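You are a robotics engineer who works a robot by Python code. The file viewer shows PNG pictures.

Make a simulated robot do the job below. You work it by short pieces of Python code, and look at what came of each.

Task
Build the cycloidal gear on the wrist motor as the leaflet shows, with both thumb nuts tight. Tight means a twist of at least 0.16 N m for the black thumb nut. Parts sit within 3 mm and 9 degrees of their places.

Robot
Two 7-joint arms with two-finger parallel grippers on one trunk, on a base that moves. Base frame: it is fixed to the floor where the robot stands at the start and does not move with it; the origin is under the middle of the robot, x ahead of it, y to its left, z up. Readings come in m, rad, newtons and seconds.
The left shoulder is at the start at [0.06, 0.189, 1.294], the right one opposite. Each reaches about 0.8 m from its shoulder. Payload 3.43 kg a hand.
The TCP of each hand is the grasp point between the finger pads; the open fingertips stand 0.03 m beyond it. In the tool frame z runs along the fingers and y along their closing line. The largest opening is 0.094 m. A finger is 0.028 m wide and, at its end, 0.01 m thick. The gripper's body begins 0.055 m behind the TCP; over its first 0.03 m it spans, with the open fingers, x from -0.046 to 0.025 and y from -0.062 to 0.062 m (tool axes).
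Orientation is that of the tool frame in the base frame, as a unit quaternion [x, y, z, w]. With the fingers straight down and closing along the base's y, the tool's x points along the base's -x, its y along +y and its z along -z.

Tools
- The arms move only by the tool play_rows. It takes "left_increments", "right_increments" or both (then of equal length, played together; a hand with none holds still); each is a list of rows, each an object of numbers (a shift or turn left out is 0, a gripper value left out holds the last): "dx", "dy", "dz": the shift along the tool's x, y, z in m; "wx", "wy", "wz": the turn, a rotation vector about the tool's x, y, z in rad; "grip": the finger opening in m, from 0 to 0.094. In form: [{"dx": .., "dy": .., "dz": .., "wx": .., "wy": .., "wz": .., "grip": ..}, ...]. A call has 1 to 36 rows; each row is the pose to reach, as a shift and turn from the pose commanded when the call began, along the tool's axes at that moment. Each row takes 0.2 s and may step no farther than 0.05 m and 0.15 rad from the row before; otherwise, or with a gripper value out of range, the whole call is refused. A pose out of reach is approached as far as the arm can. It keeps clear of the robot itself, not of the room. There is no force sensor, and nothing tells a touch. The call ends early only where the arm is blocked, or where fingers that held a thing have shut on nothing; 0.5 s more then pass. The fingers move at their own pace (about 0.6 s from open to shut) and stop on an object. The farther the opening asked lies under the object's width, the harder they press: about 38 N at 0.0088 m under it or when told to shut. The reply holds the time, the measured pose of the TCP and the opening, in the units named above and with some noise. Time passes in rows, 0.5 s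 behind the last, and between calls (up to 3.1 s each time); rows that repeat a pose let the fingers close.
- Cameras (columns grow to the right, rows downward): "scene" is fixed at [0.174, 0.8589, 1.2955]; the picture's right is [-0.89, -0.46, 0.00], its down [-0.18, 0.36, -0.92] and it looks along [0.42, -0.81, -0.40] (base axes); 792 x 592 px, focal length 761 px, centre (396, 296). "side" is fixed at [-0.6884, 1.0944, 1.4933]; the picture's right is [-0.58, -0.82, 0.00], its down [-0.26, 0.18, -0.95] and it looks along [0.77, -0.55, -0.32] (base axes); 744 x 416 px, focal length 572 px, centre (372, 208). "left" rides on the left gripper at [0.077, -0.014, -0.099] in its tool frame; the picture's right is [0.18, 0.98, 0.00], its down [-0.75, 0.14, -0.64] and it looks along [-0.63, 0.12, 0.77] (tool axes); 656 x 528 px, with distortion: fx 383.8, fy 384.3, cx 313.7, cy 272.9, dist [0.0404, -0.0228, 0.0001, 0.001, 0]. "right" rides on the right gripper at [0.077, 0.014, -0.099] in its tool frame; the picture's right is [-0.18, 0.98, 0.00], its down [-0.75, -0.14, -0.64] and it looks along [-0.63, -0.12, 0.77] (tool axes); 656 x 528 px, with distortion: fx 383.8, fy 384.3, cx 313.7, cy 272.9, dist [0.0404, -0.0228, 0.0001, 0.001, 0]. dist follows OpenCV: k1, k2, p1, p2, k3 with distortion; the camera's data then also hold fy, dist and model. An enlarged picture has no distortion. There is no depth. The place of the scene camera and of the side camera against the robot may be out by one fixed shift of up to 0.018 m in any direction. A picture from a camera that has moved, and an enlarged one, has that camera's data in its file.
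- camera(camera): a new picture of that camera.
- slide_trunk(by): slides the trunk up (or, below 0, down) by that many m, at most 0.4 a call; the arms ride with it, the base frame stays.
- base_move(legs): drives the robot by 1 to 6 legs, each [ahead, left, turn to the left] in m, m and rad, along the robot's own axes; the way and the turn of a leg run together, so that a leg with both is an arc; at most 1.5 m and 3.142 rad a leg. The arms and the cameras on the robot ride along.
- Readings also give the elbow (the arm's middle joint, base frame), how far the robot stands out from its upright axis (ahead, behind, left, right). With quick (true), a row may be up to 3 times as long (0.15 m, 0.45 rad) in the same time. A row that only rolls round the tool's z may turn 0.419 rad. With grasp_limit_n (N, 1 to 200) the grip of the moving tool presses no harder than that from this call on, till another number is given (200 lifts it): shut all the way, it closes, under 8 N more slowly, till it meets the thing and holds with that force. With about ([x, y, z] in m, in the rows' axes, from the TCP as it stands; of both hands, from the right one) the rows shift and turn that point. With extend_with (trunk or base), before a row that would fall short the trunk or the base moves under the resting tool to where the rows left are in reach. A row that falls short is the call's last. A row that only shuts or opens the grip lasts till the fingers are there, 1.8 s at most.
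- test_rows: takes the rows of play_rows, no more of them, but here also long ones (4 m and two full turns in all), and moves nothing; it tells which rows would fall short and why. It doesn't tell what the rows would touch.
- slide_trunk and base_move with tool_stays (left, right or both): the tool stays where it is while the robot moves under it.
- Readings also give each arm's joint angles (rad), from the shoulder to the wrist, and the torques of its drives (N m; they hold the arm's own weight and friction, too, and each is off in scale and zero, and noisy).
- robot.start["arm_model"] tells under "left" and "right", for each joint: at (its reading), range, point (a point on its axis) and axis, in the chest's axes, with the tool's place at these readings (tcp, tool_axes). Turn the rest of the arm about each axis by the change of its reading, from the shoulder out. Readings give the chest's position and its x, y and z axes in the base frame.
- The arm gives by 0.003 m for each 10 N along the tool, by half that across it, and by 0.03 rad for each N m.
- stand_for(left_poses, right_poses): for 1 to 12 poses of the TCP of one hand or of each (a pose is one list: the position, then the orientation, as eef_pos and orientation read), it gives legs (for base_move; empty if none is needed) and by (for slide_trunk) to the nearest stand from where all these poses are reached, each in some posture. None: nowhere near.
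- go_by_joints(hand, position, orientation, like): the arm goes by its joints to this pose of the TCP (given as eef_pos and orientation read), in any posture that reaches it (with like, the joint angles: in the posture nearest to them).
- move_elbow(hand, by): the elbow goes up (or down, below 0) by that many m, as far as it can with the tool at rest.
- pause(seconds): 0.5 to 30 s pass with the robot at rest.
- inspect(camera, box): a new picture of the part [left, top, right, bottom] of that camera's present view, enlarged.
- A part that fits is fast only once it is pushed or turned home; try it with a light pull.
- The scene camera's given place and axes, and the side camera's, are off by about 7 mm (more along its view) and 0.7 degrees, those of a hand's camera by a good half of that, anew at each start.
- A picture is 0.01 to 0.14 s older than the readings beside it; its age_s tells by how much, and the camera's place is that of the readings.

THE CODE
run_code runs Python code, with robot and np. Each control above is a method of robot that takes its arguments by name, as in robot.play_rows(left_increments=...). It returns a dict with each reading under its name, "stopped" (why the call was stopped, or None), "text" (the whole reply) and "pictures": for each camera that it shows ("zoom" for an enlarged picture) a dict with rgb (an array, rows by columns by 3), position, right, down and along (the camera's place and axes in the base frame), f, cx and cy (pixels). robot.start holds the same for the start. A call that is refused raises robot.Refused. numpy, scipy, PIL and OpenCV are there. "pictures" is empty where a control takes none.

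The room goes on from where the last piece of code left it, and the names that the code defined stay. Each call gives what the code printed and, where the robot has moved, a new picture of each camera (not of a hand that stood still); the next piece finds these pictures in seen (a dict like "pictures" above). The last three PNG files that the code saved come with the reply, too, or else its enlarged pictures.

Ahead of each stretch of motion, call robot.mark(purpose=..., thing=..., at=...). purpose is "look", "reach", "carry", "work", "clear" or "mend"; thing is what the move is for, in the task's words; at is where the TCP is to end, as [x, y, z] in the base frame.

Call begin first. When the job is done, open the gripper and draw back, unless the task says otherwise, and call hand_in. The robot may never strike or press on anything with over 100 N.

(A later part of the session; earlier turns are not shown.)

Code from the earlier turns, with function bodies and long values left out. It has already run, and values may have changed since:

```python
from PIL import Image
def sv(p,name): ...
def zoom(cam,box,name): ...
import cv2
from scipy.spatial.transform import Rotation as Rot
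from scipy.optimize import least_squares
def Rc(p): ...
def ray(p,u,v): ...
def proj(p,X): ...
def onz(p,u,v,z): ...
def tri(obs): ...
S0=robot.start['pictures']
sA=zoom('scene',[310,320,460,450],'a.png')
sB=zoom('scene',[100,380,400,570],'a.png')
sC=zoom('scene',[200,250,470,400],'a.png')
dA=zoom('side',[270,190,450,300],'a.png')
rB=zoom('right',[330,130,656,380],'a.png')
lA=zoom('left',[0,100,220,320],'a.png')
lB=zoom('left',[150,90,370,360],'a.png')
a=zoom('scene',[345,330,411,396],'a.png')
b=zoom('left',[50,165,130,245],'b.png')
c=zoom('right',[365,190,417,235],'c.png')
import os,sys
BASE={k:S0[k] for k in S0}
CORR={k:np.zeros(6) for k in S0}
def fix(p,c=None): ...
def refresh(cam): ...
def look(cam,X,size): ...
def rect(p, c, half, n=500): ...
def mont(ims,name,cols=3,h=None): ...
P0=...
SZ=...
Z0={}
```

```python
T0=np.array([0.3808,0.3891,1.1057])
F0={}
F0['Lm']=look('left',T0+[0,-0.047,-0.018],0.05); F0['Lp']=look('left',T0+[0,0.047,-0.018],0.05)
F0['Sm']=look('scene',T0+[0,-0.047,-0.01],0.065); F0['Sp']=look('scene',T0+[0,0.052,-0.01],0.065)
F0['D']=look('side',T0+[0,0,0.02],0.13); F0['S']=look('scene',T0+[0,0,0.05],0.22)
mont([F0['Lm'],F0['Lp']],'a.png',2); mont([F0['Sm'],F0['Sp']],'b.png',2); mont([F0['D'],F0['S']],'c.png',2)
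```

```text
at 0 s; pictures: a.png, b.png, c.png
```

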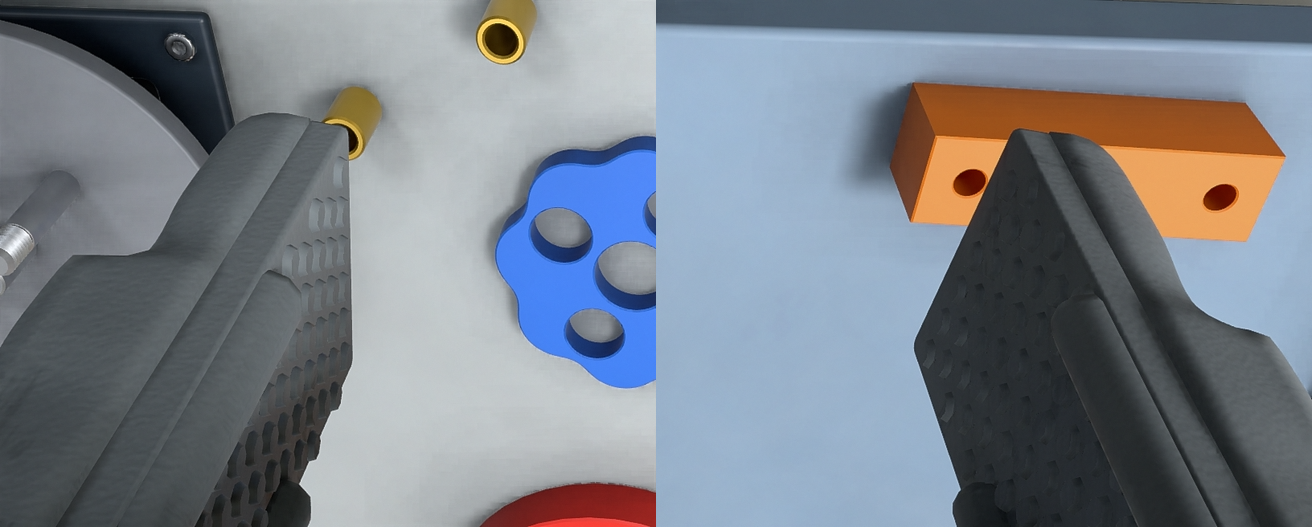

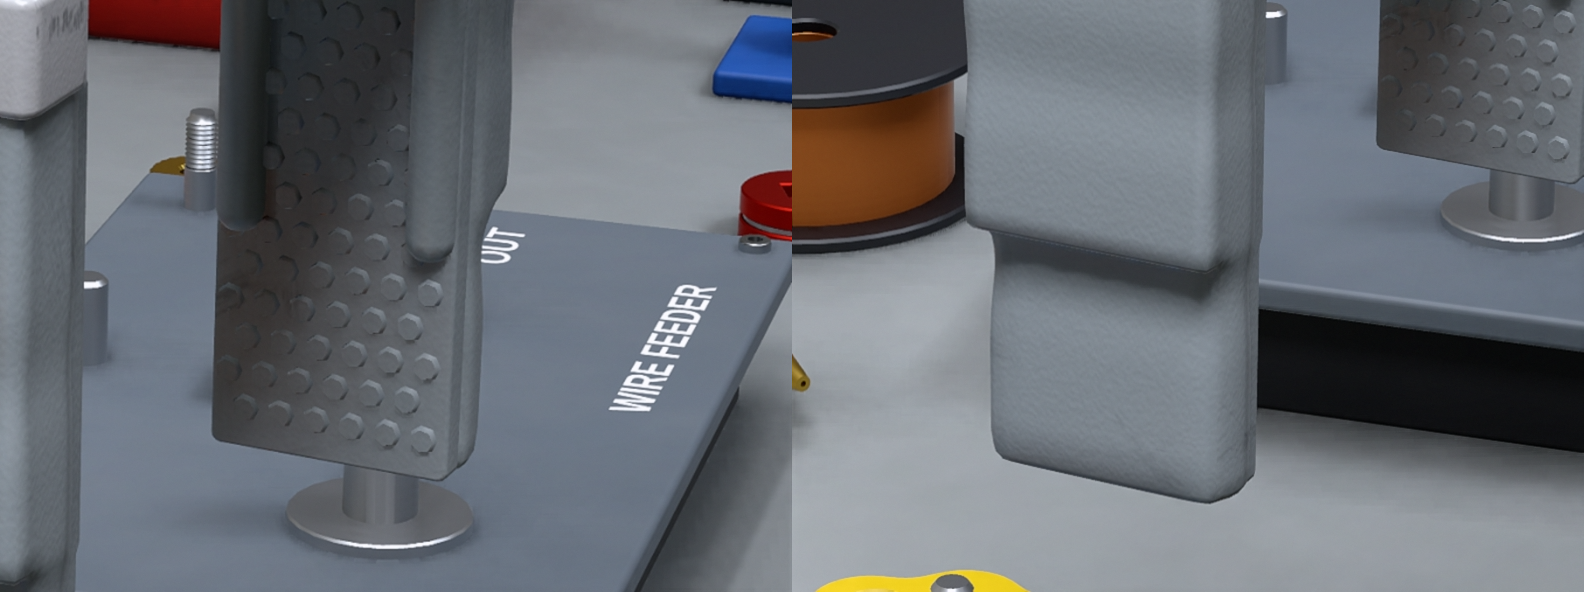

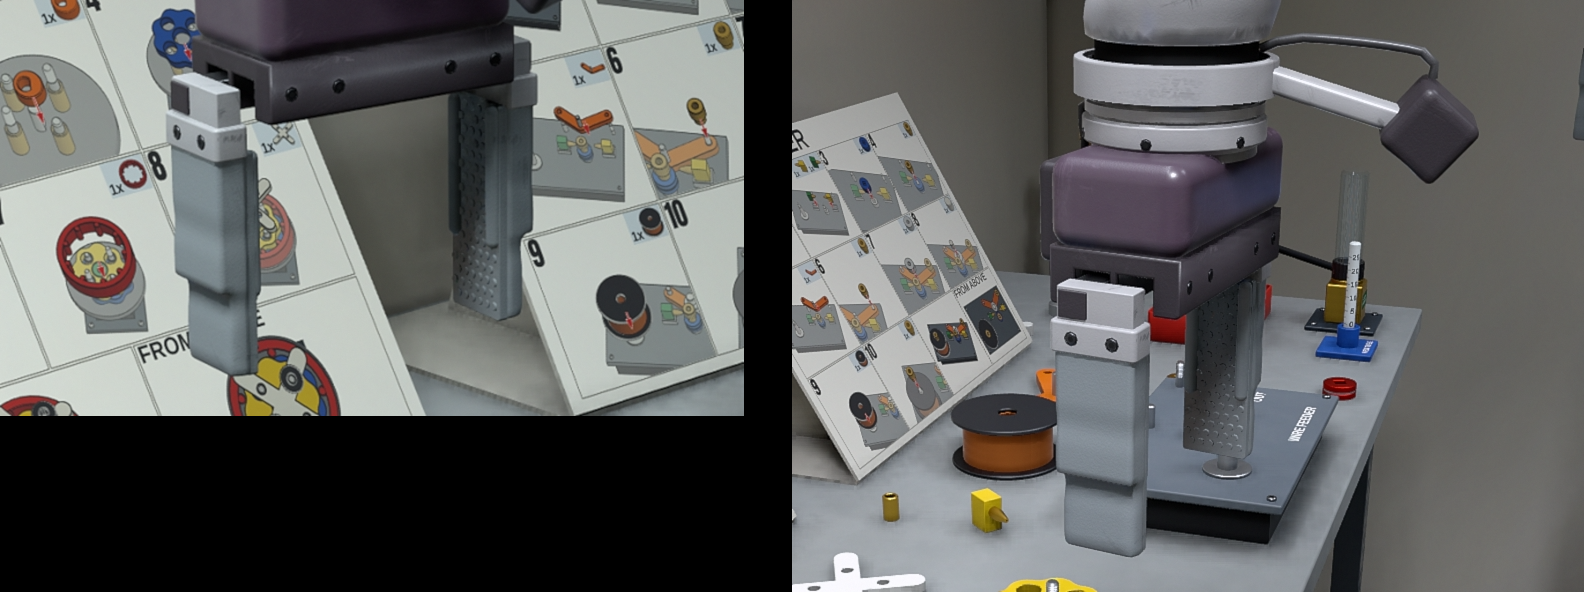

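```python
from scipy import ndimage as ndi
def cmap(rgb,kind):
    a=cv2.GaussianBlur(rgb.astype(np.float32),(0,0),0.8); r,g,b=a[...,0],a[...,1],a[...,2]
    if kind=='brass': return np.minimum(r-b,1.4*(g-b)),22
    if kind=='yellow': return np.minimum(r,g)-b,25
    if kind=='blue': return b-r,40
    if kind=='green': return g-np.maximum(r,b),12
    if kind=='red': return r-np.maximum(g,b),30
    if kind=='orange': return r-g-0.25*(g-b),22
    if kind=='black': return 110-(r+g+b)/3,20
    if kind=='white': return np.minimum(np.minimum(r,g),b)-190,22
def contour(p,kind,maxn=500):
    m,th=cmap(p['rgb'],kind); mask=(m>th).astype(np.uint8)
    cs,_=cv2.findContours(mask,cv2.RETR_LIST,cv2.CHAIN_APPROX_NONE)
    cs=[c[:,0] for c in cs if len(c)>40]
    if not cs: return np.zeros((0,2))
    pts=np.concatenate(cs).astype(float); H,W=m.shape
    pts=pts[(pts[:,0]>6)&(pts[:,0]<W-7)&(pts[:,1]>6)&(pts[:,1]<H-7)]
    sm=cv2.GaussianBlur(mask.astype(np.float32),(0,0),2); gy,gx=np.gradient(sm); ii=pts.astype(int)
    n=np.stack([gx[ii[:,1],ii[:,0]],gy[ii[:,1],ii[:,0]]],1); L=np.linalg.norm(n,axis=1); ok=L>0.08; pts=pts[ok]; n=n[ok]/L[ok,None]
    t=np.arange(-3,3.01,0.25); q=pts[:,None]+t[None,:,None]*n[:,None]
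    a=cv2.GaussianBlur(p['rgb'].astype(np.float32),(0,0),0.8)
    v=np.stack([ndi.map_coordinates(a[...,c],[q[...,1],q[...,0]],order=1) for c in range(3)],-1)
    g=np.linalg.norm(np.gradient(v,axis=1),axis=2)**4+1e-9
    return pts+((g*t).sum(1)/g.sum(1))[:,None]*n+0.5
def dirs(p,uv):
    return np.stack([(uv[:,0]-p['cx'])/p['f'],(uv[:,1]-p['cy'])/p['f'],np.ones(len(uv))],1)@Rc(p).T
# shapes in mm
SH=dict(bush=dict(h=21.,ro=6.5,ri=4.3,c=0.6),
 blue=dict(h=10.,a0=40.,a1=2.,a2=-0.3,rc=11.4,rh=8.8,R=24.5,ph=np.pi/8,c=0.6),
 yellow=dict(h=10.,a0=40.,a1=2.,a2=-0.3,rc=11.4,rh=8.8,R=24.5,ph=0.,c=0.6),
 green=dict(h=10.,ro=11.,ri=5.3,ex=2.,fl=3.8,c=0.6),
 orange=dict(h=10.,ro=11.,ri=5.3,ex=-2.,fl=3.8,c=0.6),
 ring=dict(h=21.,ro=57.,ri=47.5,R=44.,rp=4.,c=0.8),
 cross=dict(h=6.,L=55.,w=8.,R=24.5,rh=4.4,c=0.6),
 nut=dict(h=16.,ro=12.,rb=8.,hb=4.,c=1.))
def sdf(kind,s,x,y,z):
    r=np.hypot(x,y)
    if kind=='bush': return np.maximum(r-s['ro'],s['ri']-r)
    if kind in('green','orange'):  # +x: flat normal, origin: outer centre, hole at ex
        return np.maximum(r-s['ro'],-np.maximum(np.hypot(x-s['ex'],y)-s['ri'],x-s['ex']-s['fl']))
    th=np.arctan2(y,x)
    if kind in('blue','yellow'):
        t=th-s['ph']; ro=s['a0']+s['a1']*np.cos(8*t)+s['a2']*np.cos(16*t)+s.get('a3',0)*np.cos(24*t); f=(th+np.pi/4)%(np.pi/2)-np.pi/4
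        return np.maximum(np.maximum(r-ro,s['rc']-r),s['rh']-np.hypot(r*np.cos(f)-s['R'],r*np.sin(f)))
    if kind=='ring':
        f=(th+np.pi/9)%(2*np.pi/9)-np.pi/9
        return np.minimum(np.maximum(r-s['ro'],s['ri']-r),np.hypot(r*np.cos(f)-s['R'],r*np.sin(f))-s['rp'])
    if kind=='cross':
        f=(th+np.pi/4)%(np.pi/2)-np.pi/4; a,b=r*np.cos(f),r*np.sin(f)
        return np.maximum(np.hypot(np.maximum(a-s['L']+s['w'],0),b)-s['w'],s['rh']-np.hypot(a-s['R'],b))
    if kind=='nut': return r-s['ro']
def prot(pose):
    R=Rot.from_rotvec([0,0,pose[3]])
    if len(pose)>4: R=Rot.from_rotvec([pose[4],pose[5],0])*R
    return R.as_matrix()
def sil(kind,s,pose,p,uv):
    # pose: top-centre xyz, yaw, (tilts); returns mm, scaled to the view
    R=prot(pose); o=(p['position']-np.array(pose[:3]))@R*1000; d=dirs(p,uv)@R
    h,c=s['h'],s['c']
    if kind=='nut': h=h-s['hb']
    zs=np.r_[0,np.linspace(-c,-h+c,21),-h]; off=np.zeros(len(zs)); off[[0,-1]]=c
    t=(zs[None]-o[2])/d[:,2:3]
    return (sdf(kind,s,o[0]+t*d[:,0:1],o[1]+t*d[:,1:2],zs)+off).min(1)
KIND=dict(b1='bush',b2='bush',b3='bush',b4='bush',blue='blue',yellow='yellow',green='green',orange='orange',ring='ring',cross='cross',nut1='nut',nut2='nut')
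COL=dict(bush='brass',blue='blue',yellow='yellow',green='green',orange='orange',ring='red',cross='white',nut='black')
def fit1(k,p,pose,free=(0,1),scales=(3,1,.3),uv=None):
    kind=KIND[k]; s=SH[kind]; q=fix(p); pose=np.array(pose,float); free=list(free)
    if uv is None: uv=contour(p,COL[kind])
    for sc in scales:
        u=uv[np.abs(sil(kind,s,pose,q,uv))<4*sc]; u=u[::max(1,len(u)//400)]
        if len(u)<10: return pose,u,9
        def f(v):
            pp=pose.copy(); pp[free]+=v*1e-3; return sil(kind,s,pp,q,u)
        v=least_squares(f,np.zeros(len(free))+0.1,loss='cauchy',f_scale=sc,x_scale='jac',diff_step=None).x; pose[free]+=v*1e-3
    r=sil(kind,s,pose,q,uv); u=uv[np.abs(r)<1.3]
    return pose,u,np.median(np.abs(r[np.abs(r)<1.3]))
def over(k,p,pose,img=None,col=(255,0,255)):
    q=fix(p); im=(p['rgb'] if img is None else img).copy(); H,W=im.shape[:2]
    uu,vv=np.meshgrid(np.arange(0,W,2)+1.,np.arange(0,H,2)+1.); f=sil(KIND[k],SH[KIND[k]],pose,q,np.stack([uu.ravel(),vv.ravel()],1)).reshape(uu.shape)
    m=(cv2.resize(f.astype(np.float32),(W,H),interpolation=cv2.INTER_LINEAR)<0).astype(np.uint8)
    e=(cv2.dilate(m,np.array([[0,1,0],[1,1,1],[0,1,0]],np.uint8))-m)>0; im[e]=col; return im
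yaw0=dict(blue=np.radians(-23),yellow=np.radians(-32),ring=0.0,green=np.radians(140),cross=0.6)
use={'b1':['scene','side','left'],'b2':['scene','side','left','right'],'b3':['scene','side','right'],'b4':['scene','side','right'],'blue':['scene','side','left','right'],'yellow':['scene','side','left','right'],'green':['scene','side','right'],'ring':['scene','side','left','right']}
OBS=[];ims=[]
import time;t0=time.time()
for k,cs in use.items():
    for cam in cs:
        p=Z0[k,cam]; pose,u,e=fit1(k,p,np.r_[P0[k],yaw0.get(k,0)],free=(0,1) if k[0]=='b' and k!='blue' or k=='green' else (0,1,3),scales=(6,3,1,.3))
        print(k,cam,pose,len(u),round(e,2)); OBS.append(dict(k=k,p=p,uv=u[::max(1,len(u)//150)],pose=pose)); ims.append(over(k,p,pose))
print(time.time()-t0)
mont(ims[:13],'a.png',5,h=260); mont(ims[13:],'b.png',4,h=300)
```

```text
b1 scene [0.4389 0.3966 0.838  0.    ] 498 0.11
b1 side [0.4399 0.3894 0.838  0.    ] 174 0.07
b1 left [0.4385 0.3909 0.838  0.    ] 487 0.07
b2 scene [0.4648 0.3267 0.838  0.    ] 456 0.11
b2 side [0.4651 0.3189 0.838  0.    ] 167 0.09
b2 left [0.4635 0.3213 0.838  0.    ] 464 0.06
b2 right [0.463 0.327 0.838 0.   ] 478 0.1
b3 scene [0.5016 0.2846 0.838  0.    ] 426 0.09
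b3 side [0.5011 0.2763 0.838  0.    ] 162 0.05
b3 right [0.4992 0.2851 0.838  0.    ] 418 0.09
b4 scene [ 0.8164 -0.0058  0.838   0.    ] 299 0.12
b4 side [ 0.8106 -0.0167  0.838   0.    ] 130 0.08
b4 right [ 0.8069 -0.0013  0.838   0.    ] 229 0.07
blue scene [ 0.5352  0.3698  0.828  -0.4012] 2160 0.31
blue side [ 0.5346  0.3619  0.828  -0.4074] 507 0.29
blue left [ 0.5342  0.3632  0.828  -0.4061] 2337 0.22
blue right [ 0.5331  0.3689  0.828  -0.4017] 2069 0.21
yellow scene [ 0.6196  0.0858  0.8284 -0.5669] 713 0.16
yellow side [ 0.6156  0.0748  0.8284 -0.5767] 253 0.19
yellow left [ 0.6149  0.0798  0.8284 -0.572 ] 1996 0.2
yellow right [ 0.6142  0.0857  0.8284 -0.5676] 1816 0.27
green scene [0.5149 0.0567 0.828  2.4435] 355 0.4
green side [0.5114 0.0463 0.828  2.4435] 153 0.48
green right [0.5105 0.0571 0.828  2.4435] 426 0.32
ring scene [0.687  0.3709 0.8336 0.016 ] 1876 0.37
ring side [0.6912 0.3614 0.8336 0.0005] 1031 0.33
ring left [0.6849 0.3688 0.8336 0.0026] 2087 0.42
ring right [0.6833 0.3794 0.8336 0.0113] 1810 0.19
5.652223587036133
at 0 s; pictures: none, as the robot has not moved
```

View /workdir/runs/start0/a.png

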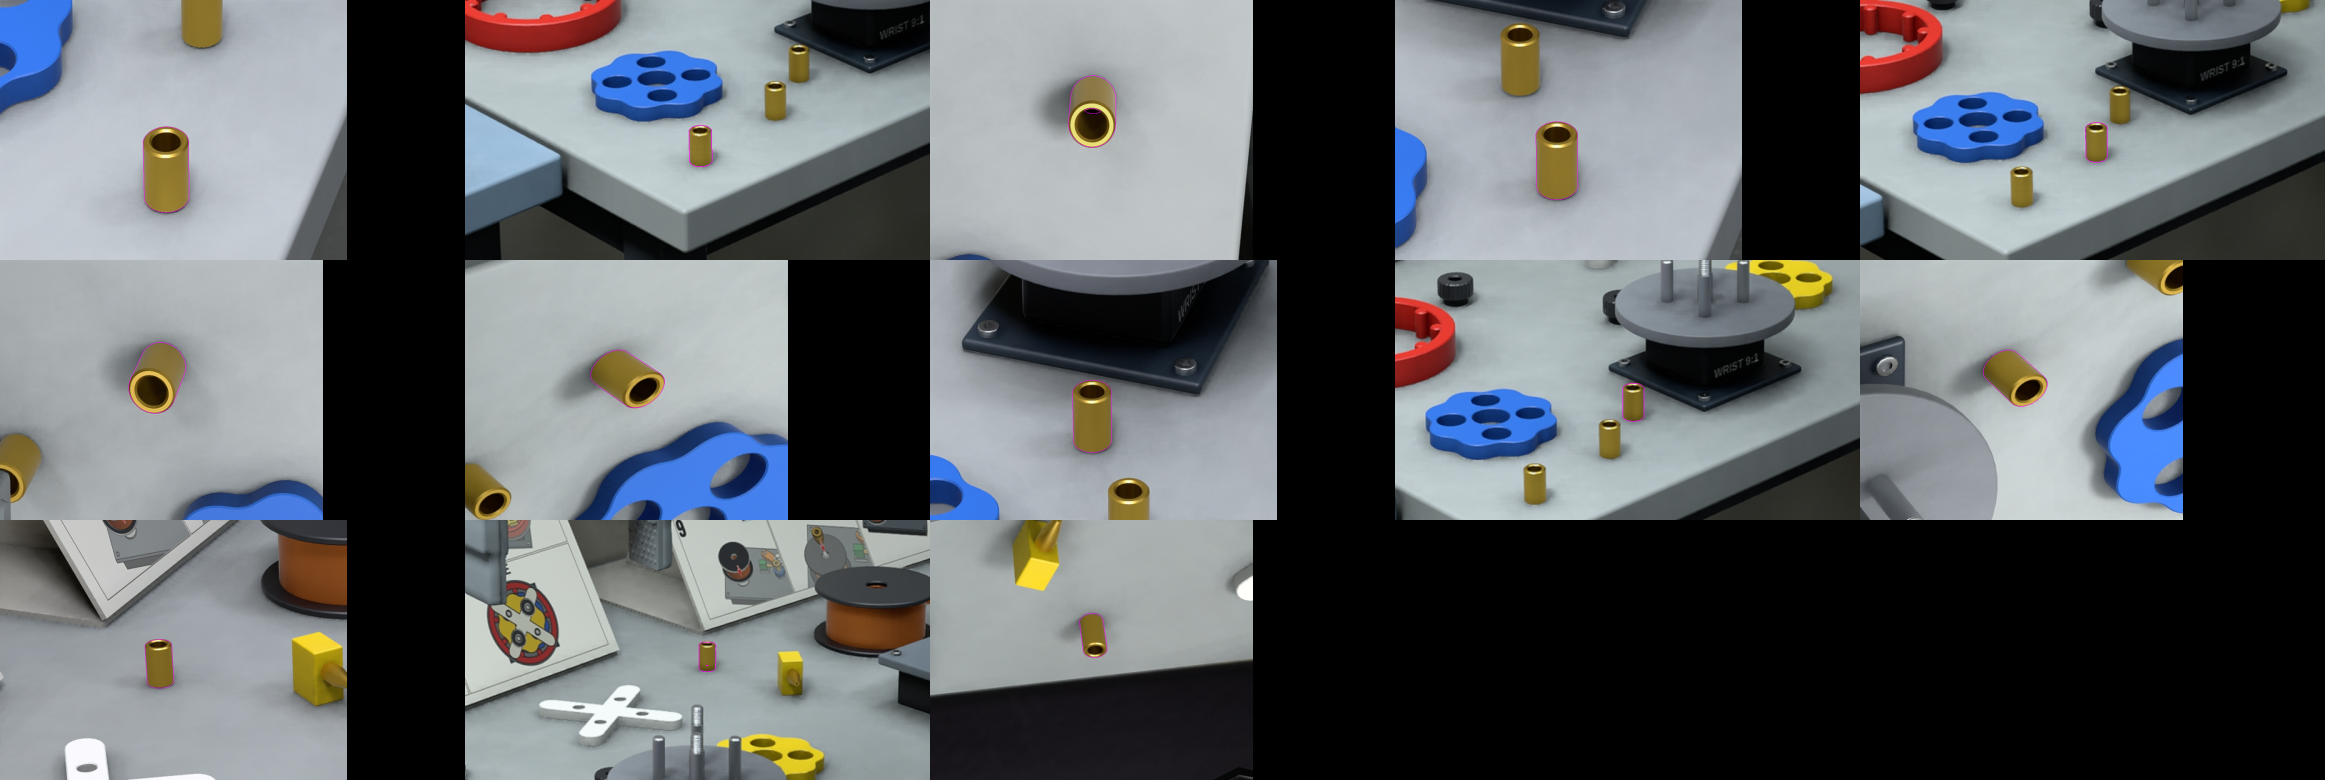

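View /workdir/runs/start0/b.png

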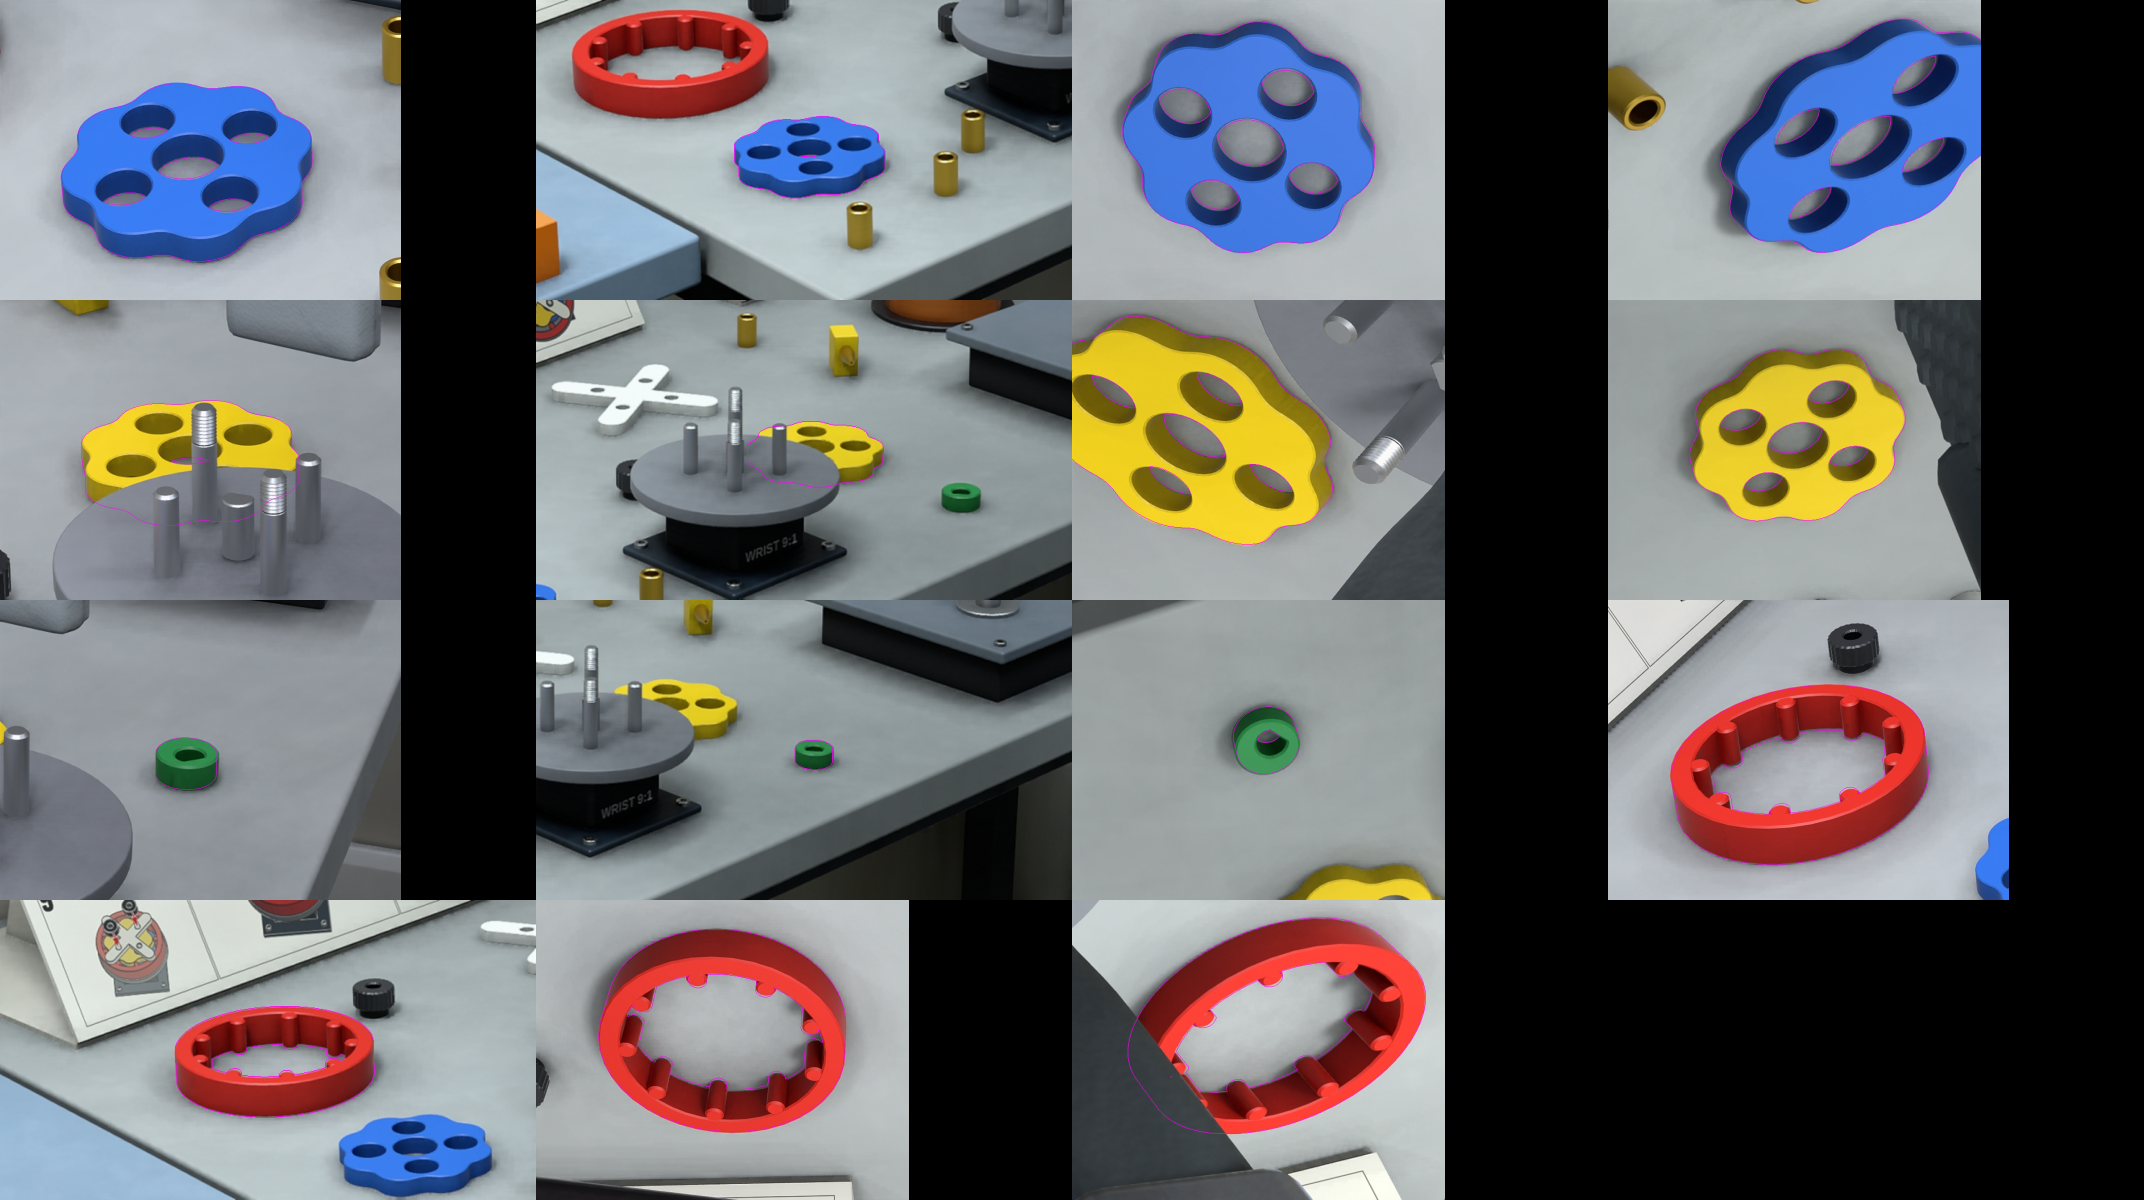

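```python
a['cam']='scene'; b['cam']='left'; c['cam']='right'; mA,mB,gC=a,b,c
PAR={}
for cam in CORR:
    for i in range(6): PAR[f'c.{cam}.{i}']=0.
PAR['tz']=817.
for k in use:
    pp=np.mean([o['pose'] for o in OBS if o['k']==k],0); PAR[k+'.x'],PAR[k+'.y'],PAR[k+'.a']=pp[0]*1e3,pp[1]*1e3,pp[3]*1e3
for kind in SH:
    for n,v in SH[kind].items(): PAR[f's.{kind}.{n}']=v
PAR.update({'m.x':534,'m.y':198,'m.a':-630,'m.R':24.5,'m.zs':906,'m.zp':893,'m.zc':884,'f.w':14.,'f.y':0.})
class Rec(dict):
    def __getitem__(s,k): s.used.add(k); return dict.__getitem__(s,k)
def camP(P,p):
    q=fix(p,np.array([P[f"c.{p['cam']}.{i}"] for i in range(6)])*1e-3)
    if p.get('st') is not None: q=fix(q,np.array([P[f"n.{p['st']}.{i}"] for i in range(6)])*1e-3)
    return q
def shP(P,kind): return {n:P[f's.{kind}.{n}'] for n in SH[kind]}
def poseP(P,k): return np.array([P[k+'.x'],P[k+'.y'],P['tz']+P[f's.{KIND[k]}.h'],P[k+'.a']])*1e-3
def t_sil(k,p,uv,w=1.):
    def f(P):
        r=sil(KIND[k],shP(P,KIND[k]),poseP(P,k),camP(P,p),uv); return w*np.sign(r)*np.sqrt(np.log1p((r/ROB)**2))*ROB/0.15*np.sqrt(8/len(uv))
    return f
def pinP(P,i):
    if i==4: return np.array([P['m.x'],P['m.y'],P['m.zc']])*1e-3
    t=P['m.a']*1e-3+i*np.pi/2; return np.array([P['m.x']+P['m.R']*np.cos(t),P['m.y']+P['m.R']*np.sin(t),P['m.zp'] if i%2 else P['m.zs']])*1e-3
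def t_pt(p,uv,Xf,sig):
    def f(P):
        q=camP(P,p); X=Xf(P); return (proj(q,X)[0]-uv)/q['f']*((X-q['position'])@q['along'])*1e3/sig
    return f
def t_pri(k,v,s): return lambda P: np.array([(P[k]-v)/s])
def solve(TERMS,fixed=(),it=6):
    deps=[]
    for f in TERMS:
        R=Rec(PAR); R.used=set(); f(R); deps.append([k for k in R.used if k not in fixed])
    keys=sorted(set(sum(deps,[]))); ix={k:i for i,k in enumerate(keys)}
    for _ in range(it):
        H=np.eye(len(keys))*2e-3; g=np.zeros(len(keys)); cost=0
        for f,d in zip(TERMS,deps):
            r=f(PAR); cost+=r@r
            if not d: continue
            J=[]
            for k in d:
                PAR[k]+=1e-3; J.append((f(PAR)-r)/1e-3); PAR[k]-=1e-3
            J=np.array(J); ii=[ix[k] for k in d]; H[np.ix_(ii,ii)]+=J@J.T; g[ii]+=J@r
        dx=-np.linalg.solve(H,g)*(1 if ROB>5 else 0.6)
        for k in keys: PAR[k]+=dx[ix[k]]
    sd=dict(zip(keys,np.sqrt(np.diag(np.linalg.inv(H)))))
    for cam in CORR: CORR[cam]=np.array([PAR[f'c.{cam}.{i}'] for i in range(6)])*1e-3
    for kind in SH: SH[kind]=shP(PAR,kind)
    return cost,sd
TERMS=[t_sil(o['k'],o['p'],o['uv'],0.5 if o['p']['cam']=='side' else 1) for o in OBS]
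for cam in CORR:
    for i in range(6): TERMS.append(t_pri(f'c.{cam}.{i}',0,(8 if i<3 else 9) if cam in('scene','side') else (3 if i<3 else 5)))
for p,uv,i in [(mA,(296,64),0),(mA,(201,277),1),(mA,(474,233),2),(mA,(565,192),3),(mA,(384,299),4),(mB,(124,212),3),(mB,(346,265),2),(mB,(178,476),0)]:
    TERMS.append(t_pt(p,np.array(uv)+.5,lambda P,i=i:pinP(P,i),0.2))
R0=Rot.from_quat([0,1,-0.001,-0.001]).as_matrix()
def fing(P,T,R,w,sx,sy): return T+R@np.array([sx*P['f.w']*1e-3,sy*(w/2+P['f.y']*1e-3),0.03])
FT=[t_pt(F0[n],np.array(uv),lambda P,sx=sx,sy=sy:fing(P,T0,R0,0.094,sx,sy),s) for n,uv,sx,sy,s in [('Lm',(348,128),1,-1,.3),('Lm',(353,364),-1,-1,.3),('Lp',(357,128),1,1,.3),('Lp',(257,347),-1,1,.3),('Sm',(212,438),-1,-1,.3),('Sm',(446,480),1,-1,.3),('D',(453,306),-1,-1,.8),('D',(500,320),1,-1,.8)]]
FT+=[t_pri('f.w',14,.5),t_pri('f.y',0,.5)]
FIXED={k+'.a' for k in('b1','b2','b3','b4','green','nut1','nut2','orange')}|{'s.bush.ri','s.green.ri','s.green.ex','s.green.fl','s.blue.ph','s.yellow.ph'}|{f's.{k}.c' for k in SH}
ROB=50; print(solve(TERMS+FT,FIXED|{k for k in PAR if k[:2]=='s.'},5)[0])
ROB=.3; cost,sd=solve(TERMS+FT,FIXED,8); print(cost)
print({k:(round(PAR[k],2),round(sd[k],2)) for k in sd}.__repr__().replace('np.float64',''))
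print([f(PAR).round(1) for f in FT+TERMS[-8:]])
```

```text
1105.1703723891815
187.40076388690358
{'b1.x': ((431.79), (0.38)), 'b1.y': ((389.77), (0.23)), 'b2.x': ((456.63), (0.44)), 'b2.y': ((320.87), (0.34)), 'b3.x': ((492.39), (0.55)), 'b3.y': ((279.27), (0.48)), 'b4.x': ((797.92), (1.72)), 'b4.y': ((-6.24), (1.57)), 'blue.a': ((-404.6), (2.94)), 'blue.x': ((526.66), (0.63)), 'blue.y': ((362.38), (0.36)), 'c.left.0': ((0.26), (0.27)), 'c.left.1': ((-4.31), (0.24)), 'c.left.2': ((-0.71), (0.62)), 'c.left.3': ((3.94), (0.8)), 'c.left.4': ((-0.28), (1.47)), 'c.left.5': ((-1.33), (1.44)), 'c.right.0': ((-0.42), (1.4)), 'c.right.1': ((-4.59), (0.76)), 'c.right.2': ((-3.05), (1.0)), 'c.right.3': ((-0.49), (0.72)), 'c.right.4': ((-7.51), (1.41)), 'c.right.5': ((0.3), (1.46)), 'c.scene.0': ((1.97), (1.06)), 'c.scene.1': ((-1.48), (0.25)), 'c.scene.2': ((11.47), (1.78)), 'c.scene.3': ((-2.59), (0.21)), 'c.scene.4': ((10.04), (1.78)), 'c.scene.5': ((-2.08), (0.87)), 'c.side.0': ((14.23), (2.57)), 'c.side.1': ((2.8), (0.66)), 'c.side.2': ((18.37), (4.24)), 'c.side.3': ((-0.95), (0.36)), 'c.side.4': ((-7.55), (1.86)), 'c.side.5': ((0.9), (0.72)), 'f.w': ((13.76), (0.14)), 'f.y': ((0.63), (0.24)), 'green.x': ((503.94), (0.82)), 'green.y': ((53.02), (1.18)), 'm.R': ((24.51), (0.12)), 'm.a': ((-630.42), (3.94)), 'm.x': ((522.46), (0.68)), 'm.y': ((202.61), (0.71)), 'm.zc': ((888.78), (0.73)), 'm.zp': ((897.76), (0.69)), 'm.zs': ((909.67), (0.66)), 'ring.a': ((5.52), (3.31)), 'ring.x': ((670.82), (1.09)), 'ring.y': ((368.12), (0.6)), 's.blue.R': ((24.57), (0.11)), 's.blue.a0': ((39.43), (0.14)), 's.blue.a1': ((2.18), (0.06)), 's.blue.a2': ((-0.24), (0.06)), 's.blue.h': ((10.35), (0.11)), 's.blue.rc': ((11.84), (0.11)), 's.blue.rh': ((9.09), (0.08)), 's.bush.h': ((20.93), (0.09)), 's.bush.ro':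 ((6.45), (0.03)), 's.green.h': ((9.91), (0.1)), 's.green.ro': ((11.36), (0.07)), 's.ring.R': ((43.93), (0.26)), 's.ring.h': ((20.28), (0.14)), 's.ring.ri': ((46.63), (0.19)), 's.ring.ro': ((55.95), (0.2)), 's.ring.rp': ((4.17), (0.17)), 's.yellow.R': ((24.58), (0.13)), 's.yellow.a0': ((39.49), (0.15)), 's.yellow.a1': ((2.16), (0.06)), 's.yellow.a2': ((-0.24), (0.06)), 's.yellow.h': ((10.14), (0.09)), 's.yellow.rc': ((11.73), (0.11)), 's.yellow.rh': ((8.98), (0.08)), 'tz': ((818.74), (0.91)), 'yellow.a': ((-568.54), (3.07)), 'yellow.x': ((607.4), (1.05)), 'yellow.y': ((81.44), (1.15))}
[array([ 0.3, -0.6]), array([ 0. , -0.1]), array([ 0.2, -0. ]), array([-0.8, -0. ]), array([ 0.4, -0. ]), array([-0.4,  0.1]), array([ 0. , -1.8]), array([-0.5,  0.6]), array([-0.5]), array([1.3]), array([0.7, 0.2]), array([-0.5,  0.3]), array([0.4, 0.1]), array([-0.7, -0.3]), array([ 0.3, -0. ]), array([0.3, 0.2]), array([ 0.1, -0.2]), array([-0.4,  0.4])]
at 0 s; pictures: none, as the robot has not moved
```

```python
def rectg(p,c,half,n=500,step=None):
    im=rect(fix(p),c,half,n).copy(); cv2.drawMarker(im,(n//2,n//2),(255,0,255),cv2.MARKER_CROSS,14,1); return im
sh=pinP(PAR,4)
cr=tri([(fix(dict(sC,cam='scene')),167,338),(fix(dict(dA,cam='side')),381,152),(fix(dict(rB,cam='right')),219,407)]); print('cross',cr)
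n1=tri([(fix(dict(sB,cam='scene')),254,77),(fix(dict(lB,cam='left')),188,450),(fix(dict(dA,cam='side')),239,192)]); print('nut1',n1)
n2=onz(fix(dict(sC,cam='scene')),297,461,n1[0][2]); print(n2)
mont([rectg(mA,sh,.0125),rectg(mB,sh,.0125),rectg(gC,poseP(PAR,'green'),.0125),rectg(Z0['cross','scene'],cr[0],.0625),rectg(Z0['cross','right'],cr[0],.0625),rectg(Z0['nut1','left'],n1[0],.025)],'a.png')
mont([Z0['nut1','scene'],Z0['nut2','scene'],Z0['cross','scene'],Z0['plate','scene']],'b.png',2)
# plate height from the pin feet
q=fix(mA)
for i,(u,v) in [(1,(203,502)),(2,(474,547)),(3,(562,410)),(4,(384,456)),(0,(299,366)),(2,(474,341)),(0,(298,163))]:
    o,d=ray(q,u,v); X=pinP(PAR,i); dh=np.linalg.norm((X-o)[:2])-(0.005 if i==4 else 0.004); print(i,(o+d*dh/np.linalg.norm(d[:2]))[2])
s0=fix(S0['scene']); d0=fix(S0['side'])
print('leaflet bottom',onz(s0,44,470,.819),onz(s0,229,304,.819),'wire',onz(s0,262,284,.819),onz(s0,355,207,.819))
print('top',tri([(s0,114,121),(d0,331,136)]),tri([(s0,284,74),(d0,432,119)]))
print('table edge',onz(s0,400,590,.819),onz(s0,564,190,.819),'yellow block',onz(s0,331,309,.819))
pts=[[0.432,0.39,.857],[0.798,-0.006,.857],[0.504,0.053,.853],[0.67,0.368,.86],[0.745,0.12,.85],[0.725,0.27,.855],[0.522,0.203,.91],[0.522,0.203,.99]]
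print(robot.stand_for(left_poses=[p+[0,1,0,0] for p in pts])['text'])
```

```text
cross (array([0.7484, 0.1189, 0.8274]), [0.0003, 0.0003, 0.0003])
nut1 (array([0.7177, 0.2758, 0.8374]), [0.0006, 0.0009, 0.0003])
[0.6251 0.1996 0.8374]
1 0.8691620053096842
2 0.8694019080575837
3 0.8693463957229469
4 0.8697568273074596
0 0.8694149587597647
2 0.8974965023697663
0 0.8981041941636718
leaflet bottom [0.7765 0.4412 0.819 ] [0.8653 0.0303 0.819 ] wire [ 0.8671 -0.0556  0.819 ] [ 0.9397 -0.4845  0.819 ]
top (array([0.9944, 0.0809, 1.0888]), [0.0008, 0.0008]) (array([ 1.0689, -0.4377,  1.0854]), [0.0002, 0.0002])
table edge [0.3849 0.4213 0.819 ] [ 0.5858 -0.8172  0.819 ] yellow block [ 0.7204 -0.0247  0.819 ]
legs: [[0.3, -0.075, 0.0]]
by: -0.1
at 0 s; pictures: scene, side, a.png, b.png
```

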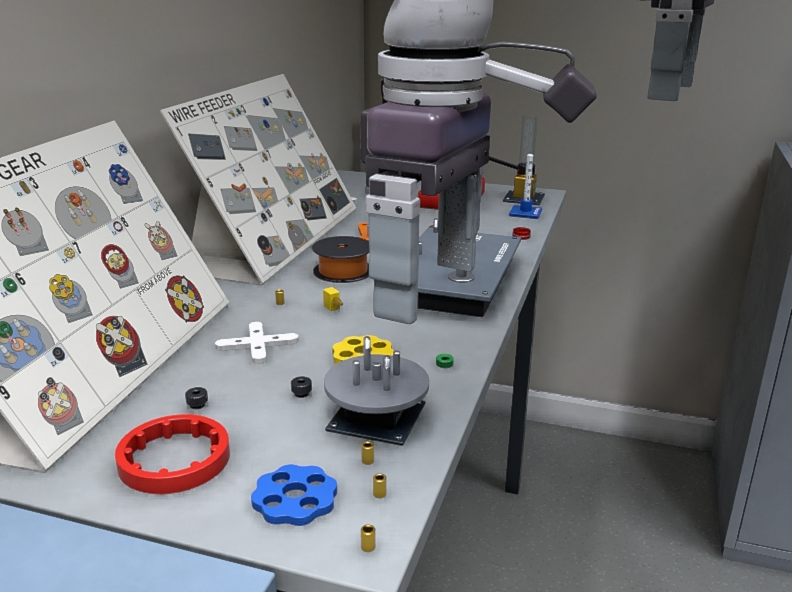

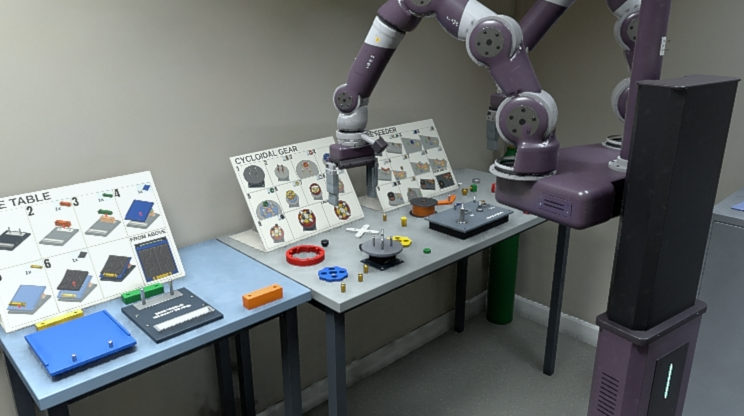

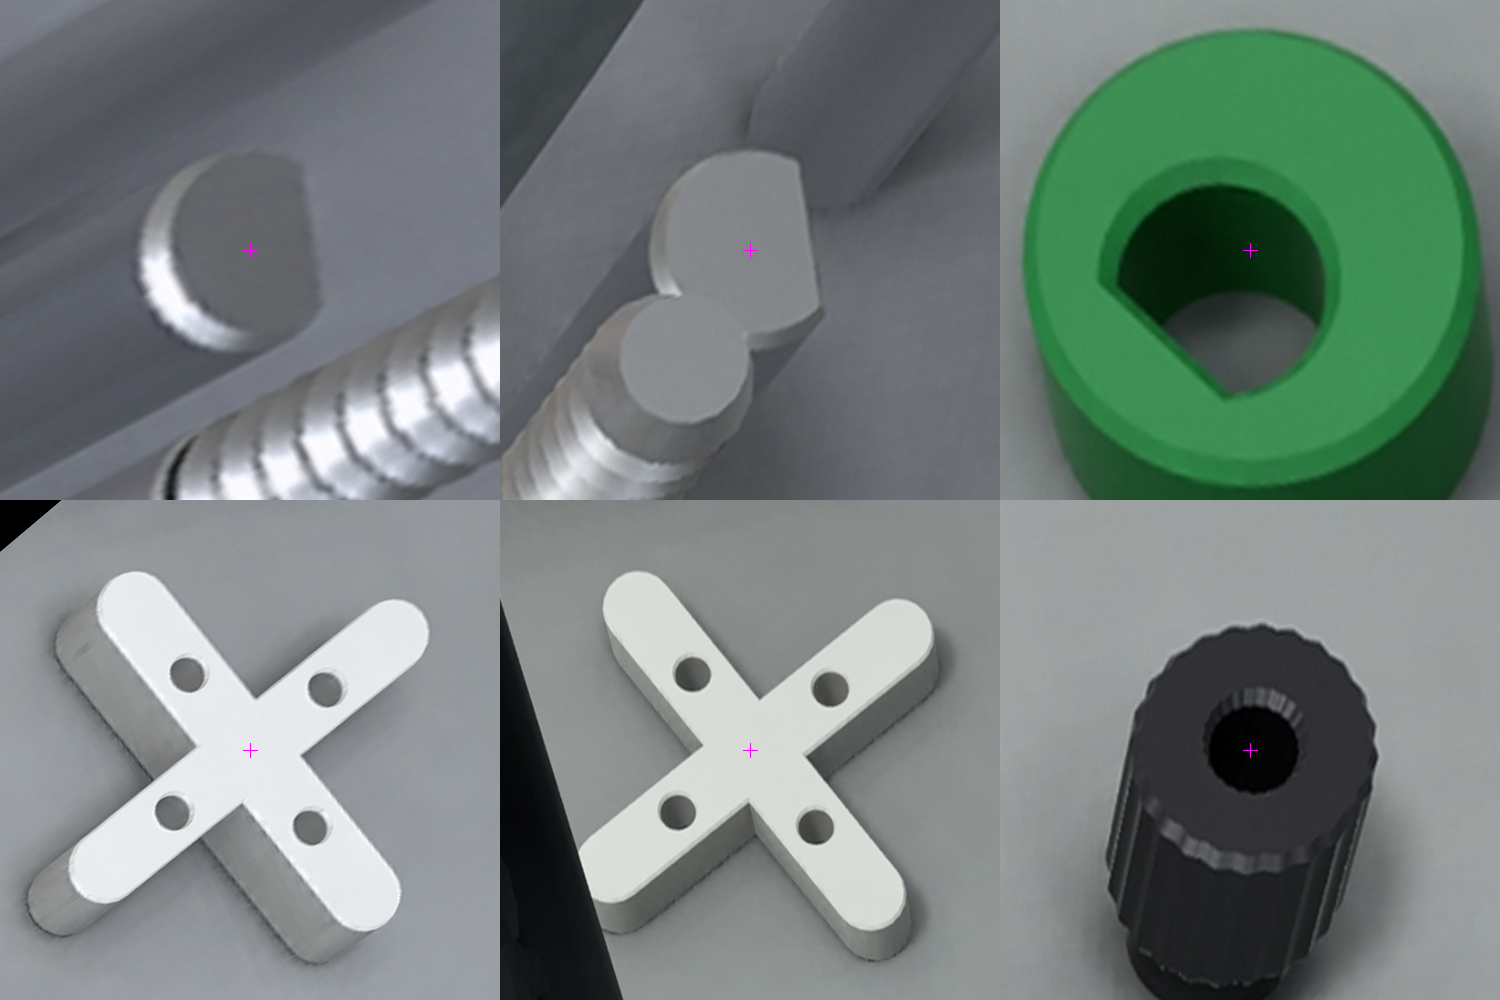

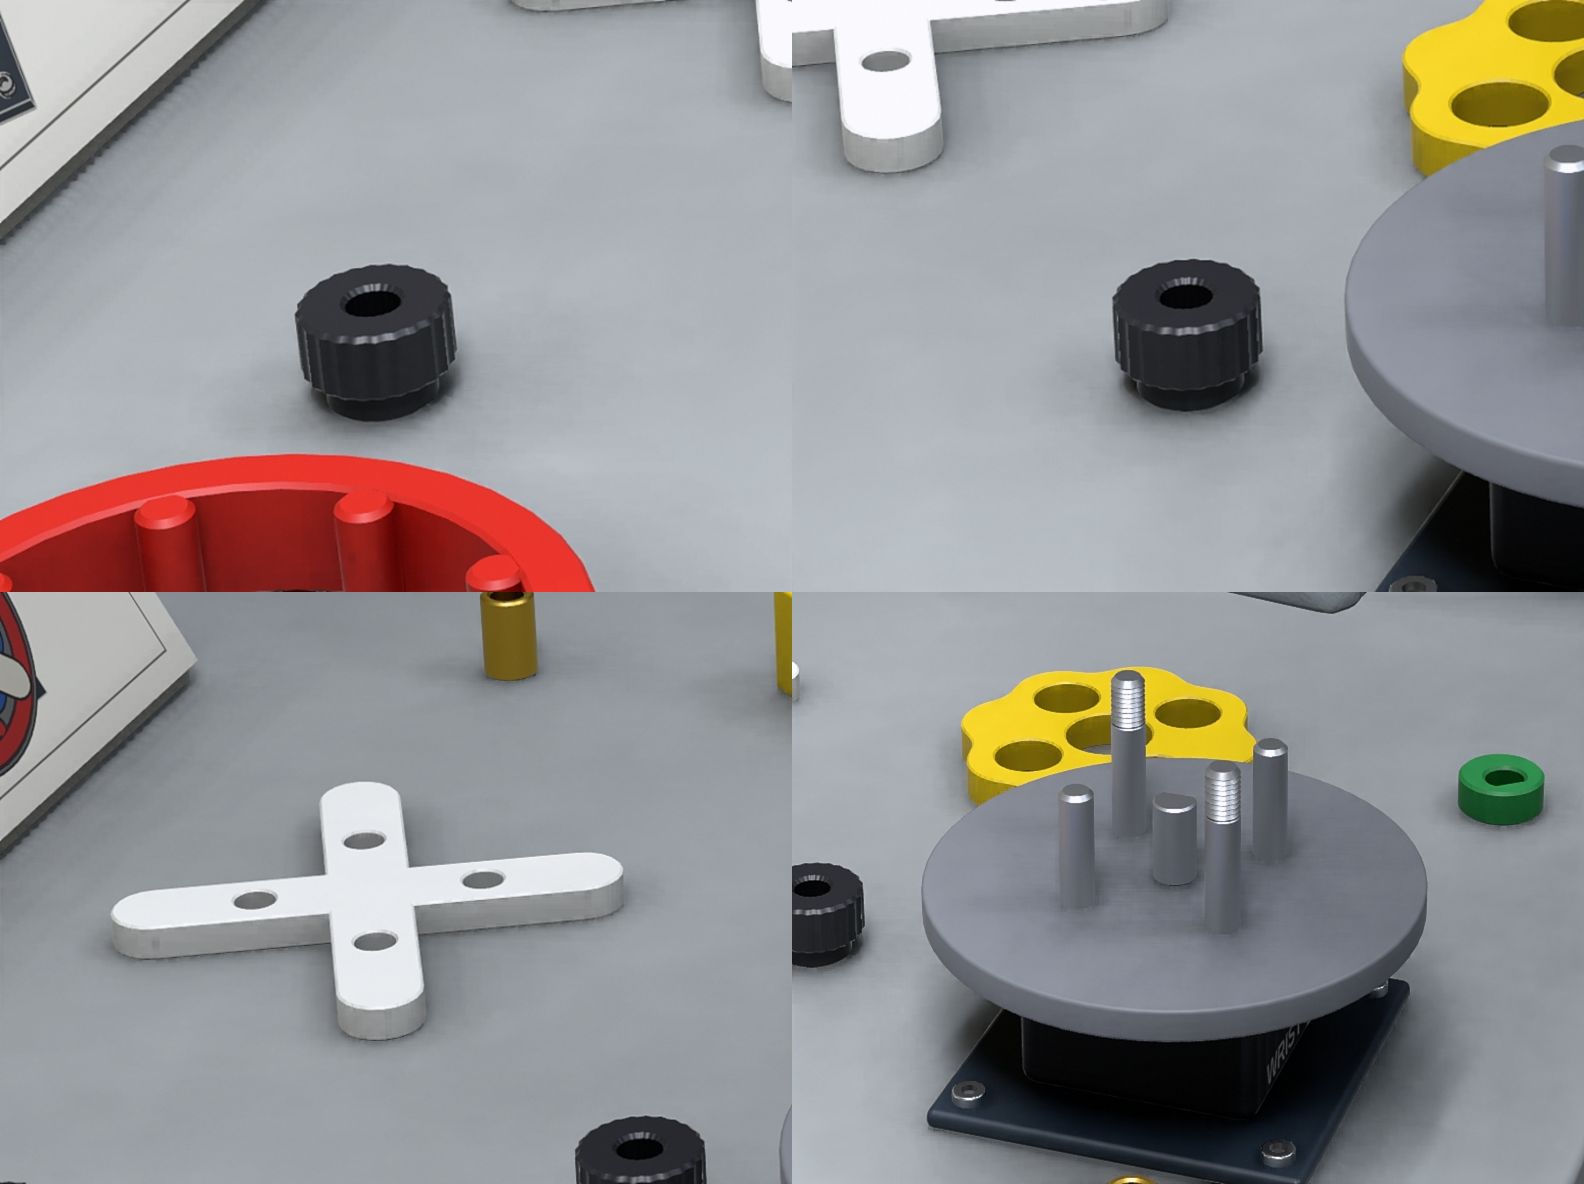

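```python
RD=np.diag([-1.,1,-1])
def Rz(a): return Rot.from_rotvec([0,0,a]).as_matrix()
def rowof(p0,R0_,p,R,g=None):
    d=R0_.T@(np.array(p)-p0); w=Rot.from_matrix(R0_.T@R).as_rotvec()
    r=dict(zip(['dx','dy','dz','wx','wy','wz'],[float(x) for x in np.r_[d,w]]))
    if g is not None: r['grip']=float(g)
    return r
for base,hd in [((0.16,-0.02),-0.4),((0.19,-0.02),-0.4)]:
    for n,X,ps in [('b4',[0.798,-0.006,.856],-0.4),('green',[0.504,0.053,.853],0),('green',[0.504,0.053,.97],0),('b1',[0.432,0.39,.856],0.9),('motor',[0.522,0.203,.99],0.3),('ring',[0.71,0.39,.86],0.3),('cross',[0.748,0.119,.85],0.3)]:
        Xl=Rz(-hd)@(np.array(X)-[*base,0])
        print(base,n,Xl,robot.test_rows(left_increments=[rowof(T0,RD,Xl,Rz(ps-hd)@RD)])['text'])
```

```text
(0.16, -0.02) b4 [0.5822 0.2613 0.856 ] every row is in reach
(0.16, -0.02) green [0.2884 0.2012 0.853 ] every row is in reach
(0.16, -0.02) green [0.2884 0.2012 0.97  ] every row is in reach
(0.16, -0.02) b1 [0.0909 0.4836 0.856 ] every row is in reach
(0.16, -0.02) motor [0.2466 0.3464 0.99  ] every row is in reach
(0.16, -0.02) ring [0.3469 0.5918 0.86  ] every row is in reach
(0.16, -0.02) cross [0.4875 0.357  0.85  ] every row is in reach
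(0.19, -0.02) b4 [0.5546 0.2497 0.856 ] every row is in reach
(0.19, -0.02) green [0.2608 0.1895 0.853 ] every row is in reach
(0.19, -0.02) green [0.2608 0.1895 0.97  ] every row is in reach
(0.19, -0.02) b1 [0.0632 0.4719 0.856 ] every row is in reach
(0.19, -0.02) motor [0.219  0.3347 0.99  ] every row is in reach
(0.19, -0.02) ring [0.3193 0.5801 0.86  ] every row is in reach
(0.19, -0.02) cross [0.4598 0.3453 0.85  ] every row is in reach
at 0 s; pictures: scene, side
```

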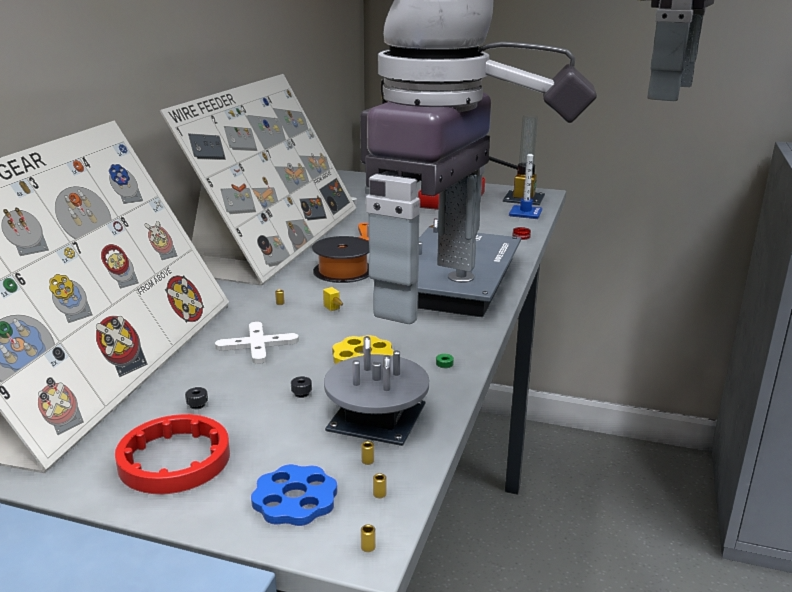

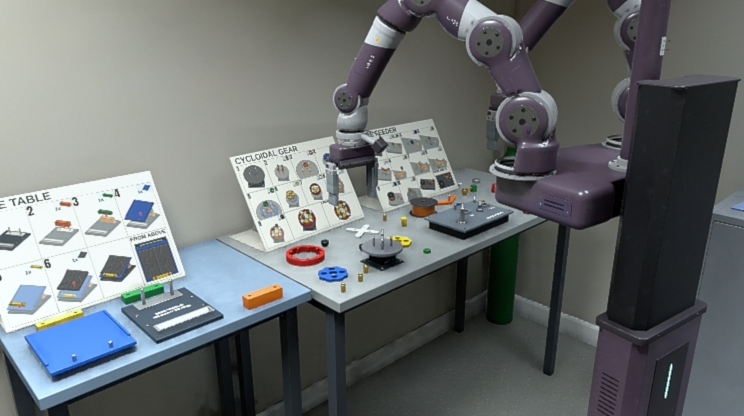

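```python
robot.mark(purpose='reach',thing='brass bush',at=[0.677,0.19,1.106])
r=robot.base_move(legs=[[0.1767,0.0153,-0.4]]); print(r['text']); LAST=r
print({k:(v['position'],v['age_s']) for k,v in r['pictures'].items()})
```

```text
t: 2.1
left_eef_pos: [0.6815, 0.185, 1.1045]
left_orientation: [0.202, 0.979, 0.0, -0.002]
left_gripper_width: 0.0937
left_joint angles: [0.555, 0.471, 0.302, 1.822, 0.0, 0.548, -0.555]
left_joint torques: [-0.66, -12.71, -8.43, -2.67, 0.1, 0.02, -0.31]
left_elbow: [0.5111, 0.1579, 1.5274]
right_eef_pos: [0.4366, -0.1448, 1.1966]
right_orientation: [0.202, 0.979, -0.001, -0.002]
right_gripper_width: 0.0939
right_joint angles: [-0.663, 0.124, 0.138, 2.225, 0.0, 0.656, 0.663]
right_joint torques: [-0.43, -8.9, -7.02, -3.76, -0.06, 0.02, -0.03]
right_elbow: [0.2486, -0.196, 1.5967]
trunk travel left (down, up): [-0.866, 0.124]
robot x, y, heading: [0.1748, -0.0221, -0.402]
stands out: [0.439, 0.257, 0.451, 0.279]
chest position: [0.1795, -0.0221, 1.2925]
chest axes: [[0.9186, -0.3952, -0.0024], [0.3952, 0.9186, -0.0011], [0.0027, 0.0001, 1.0]]
{}
at 2 s; pictures: scene, right, left, side
```

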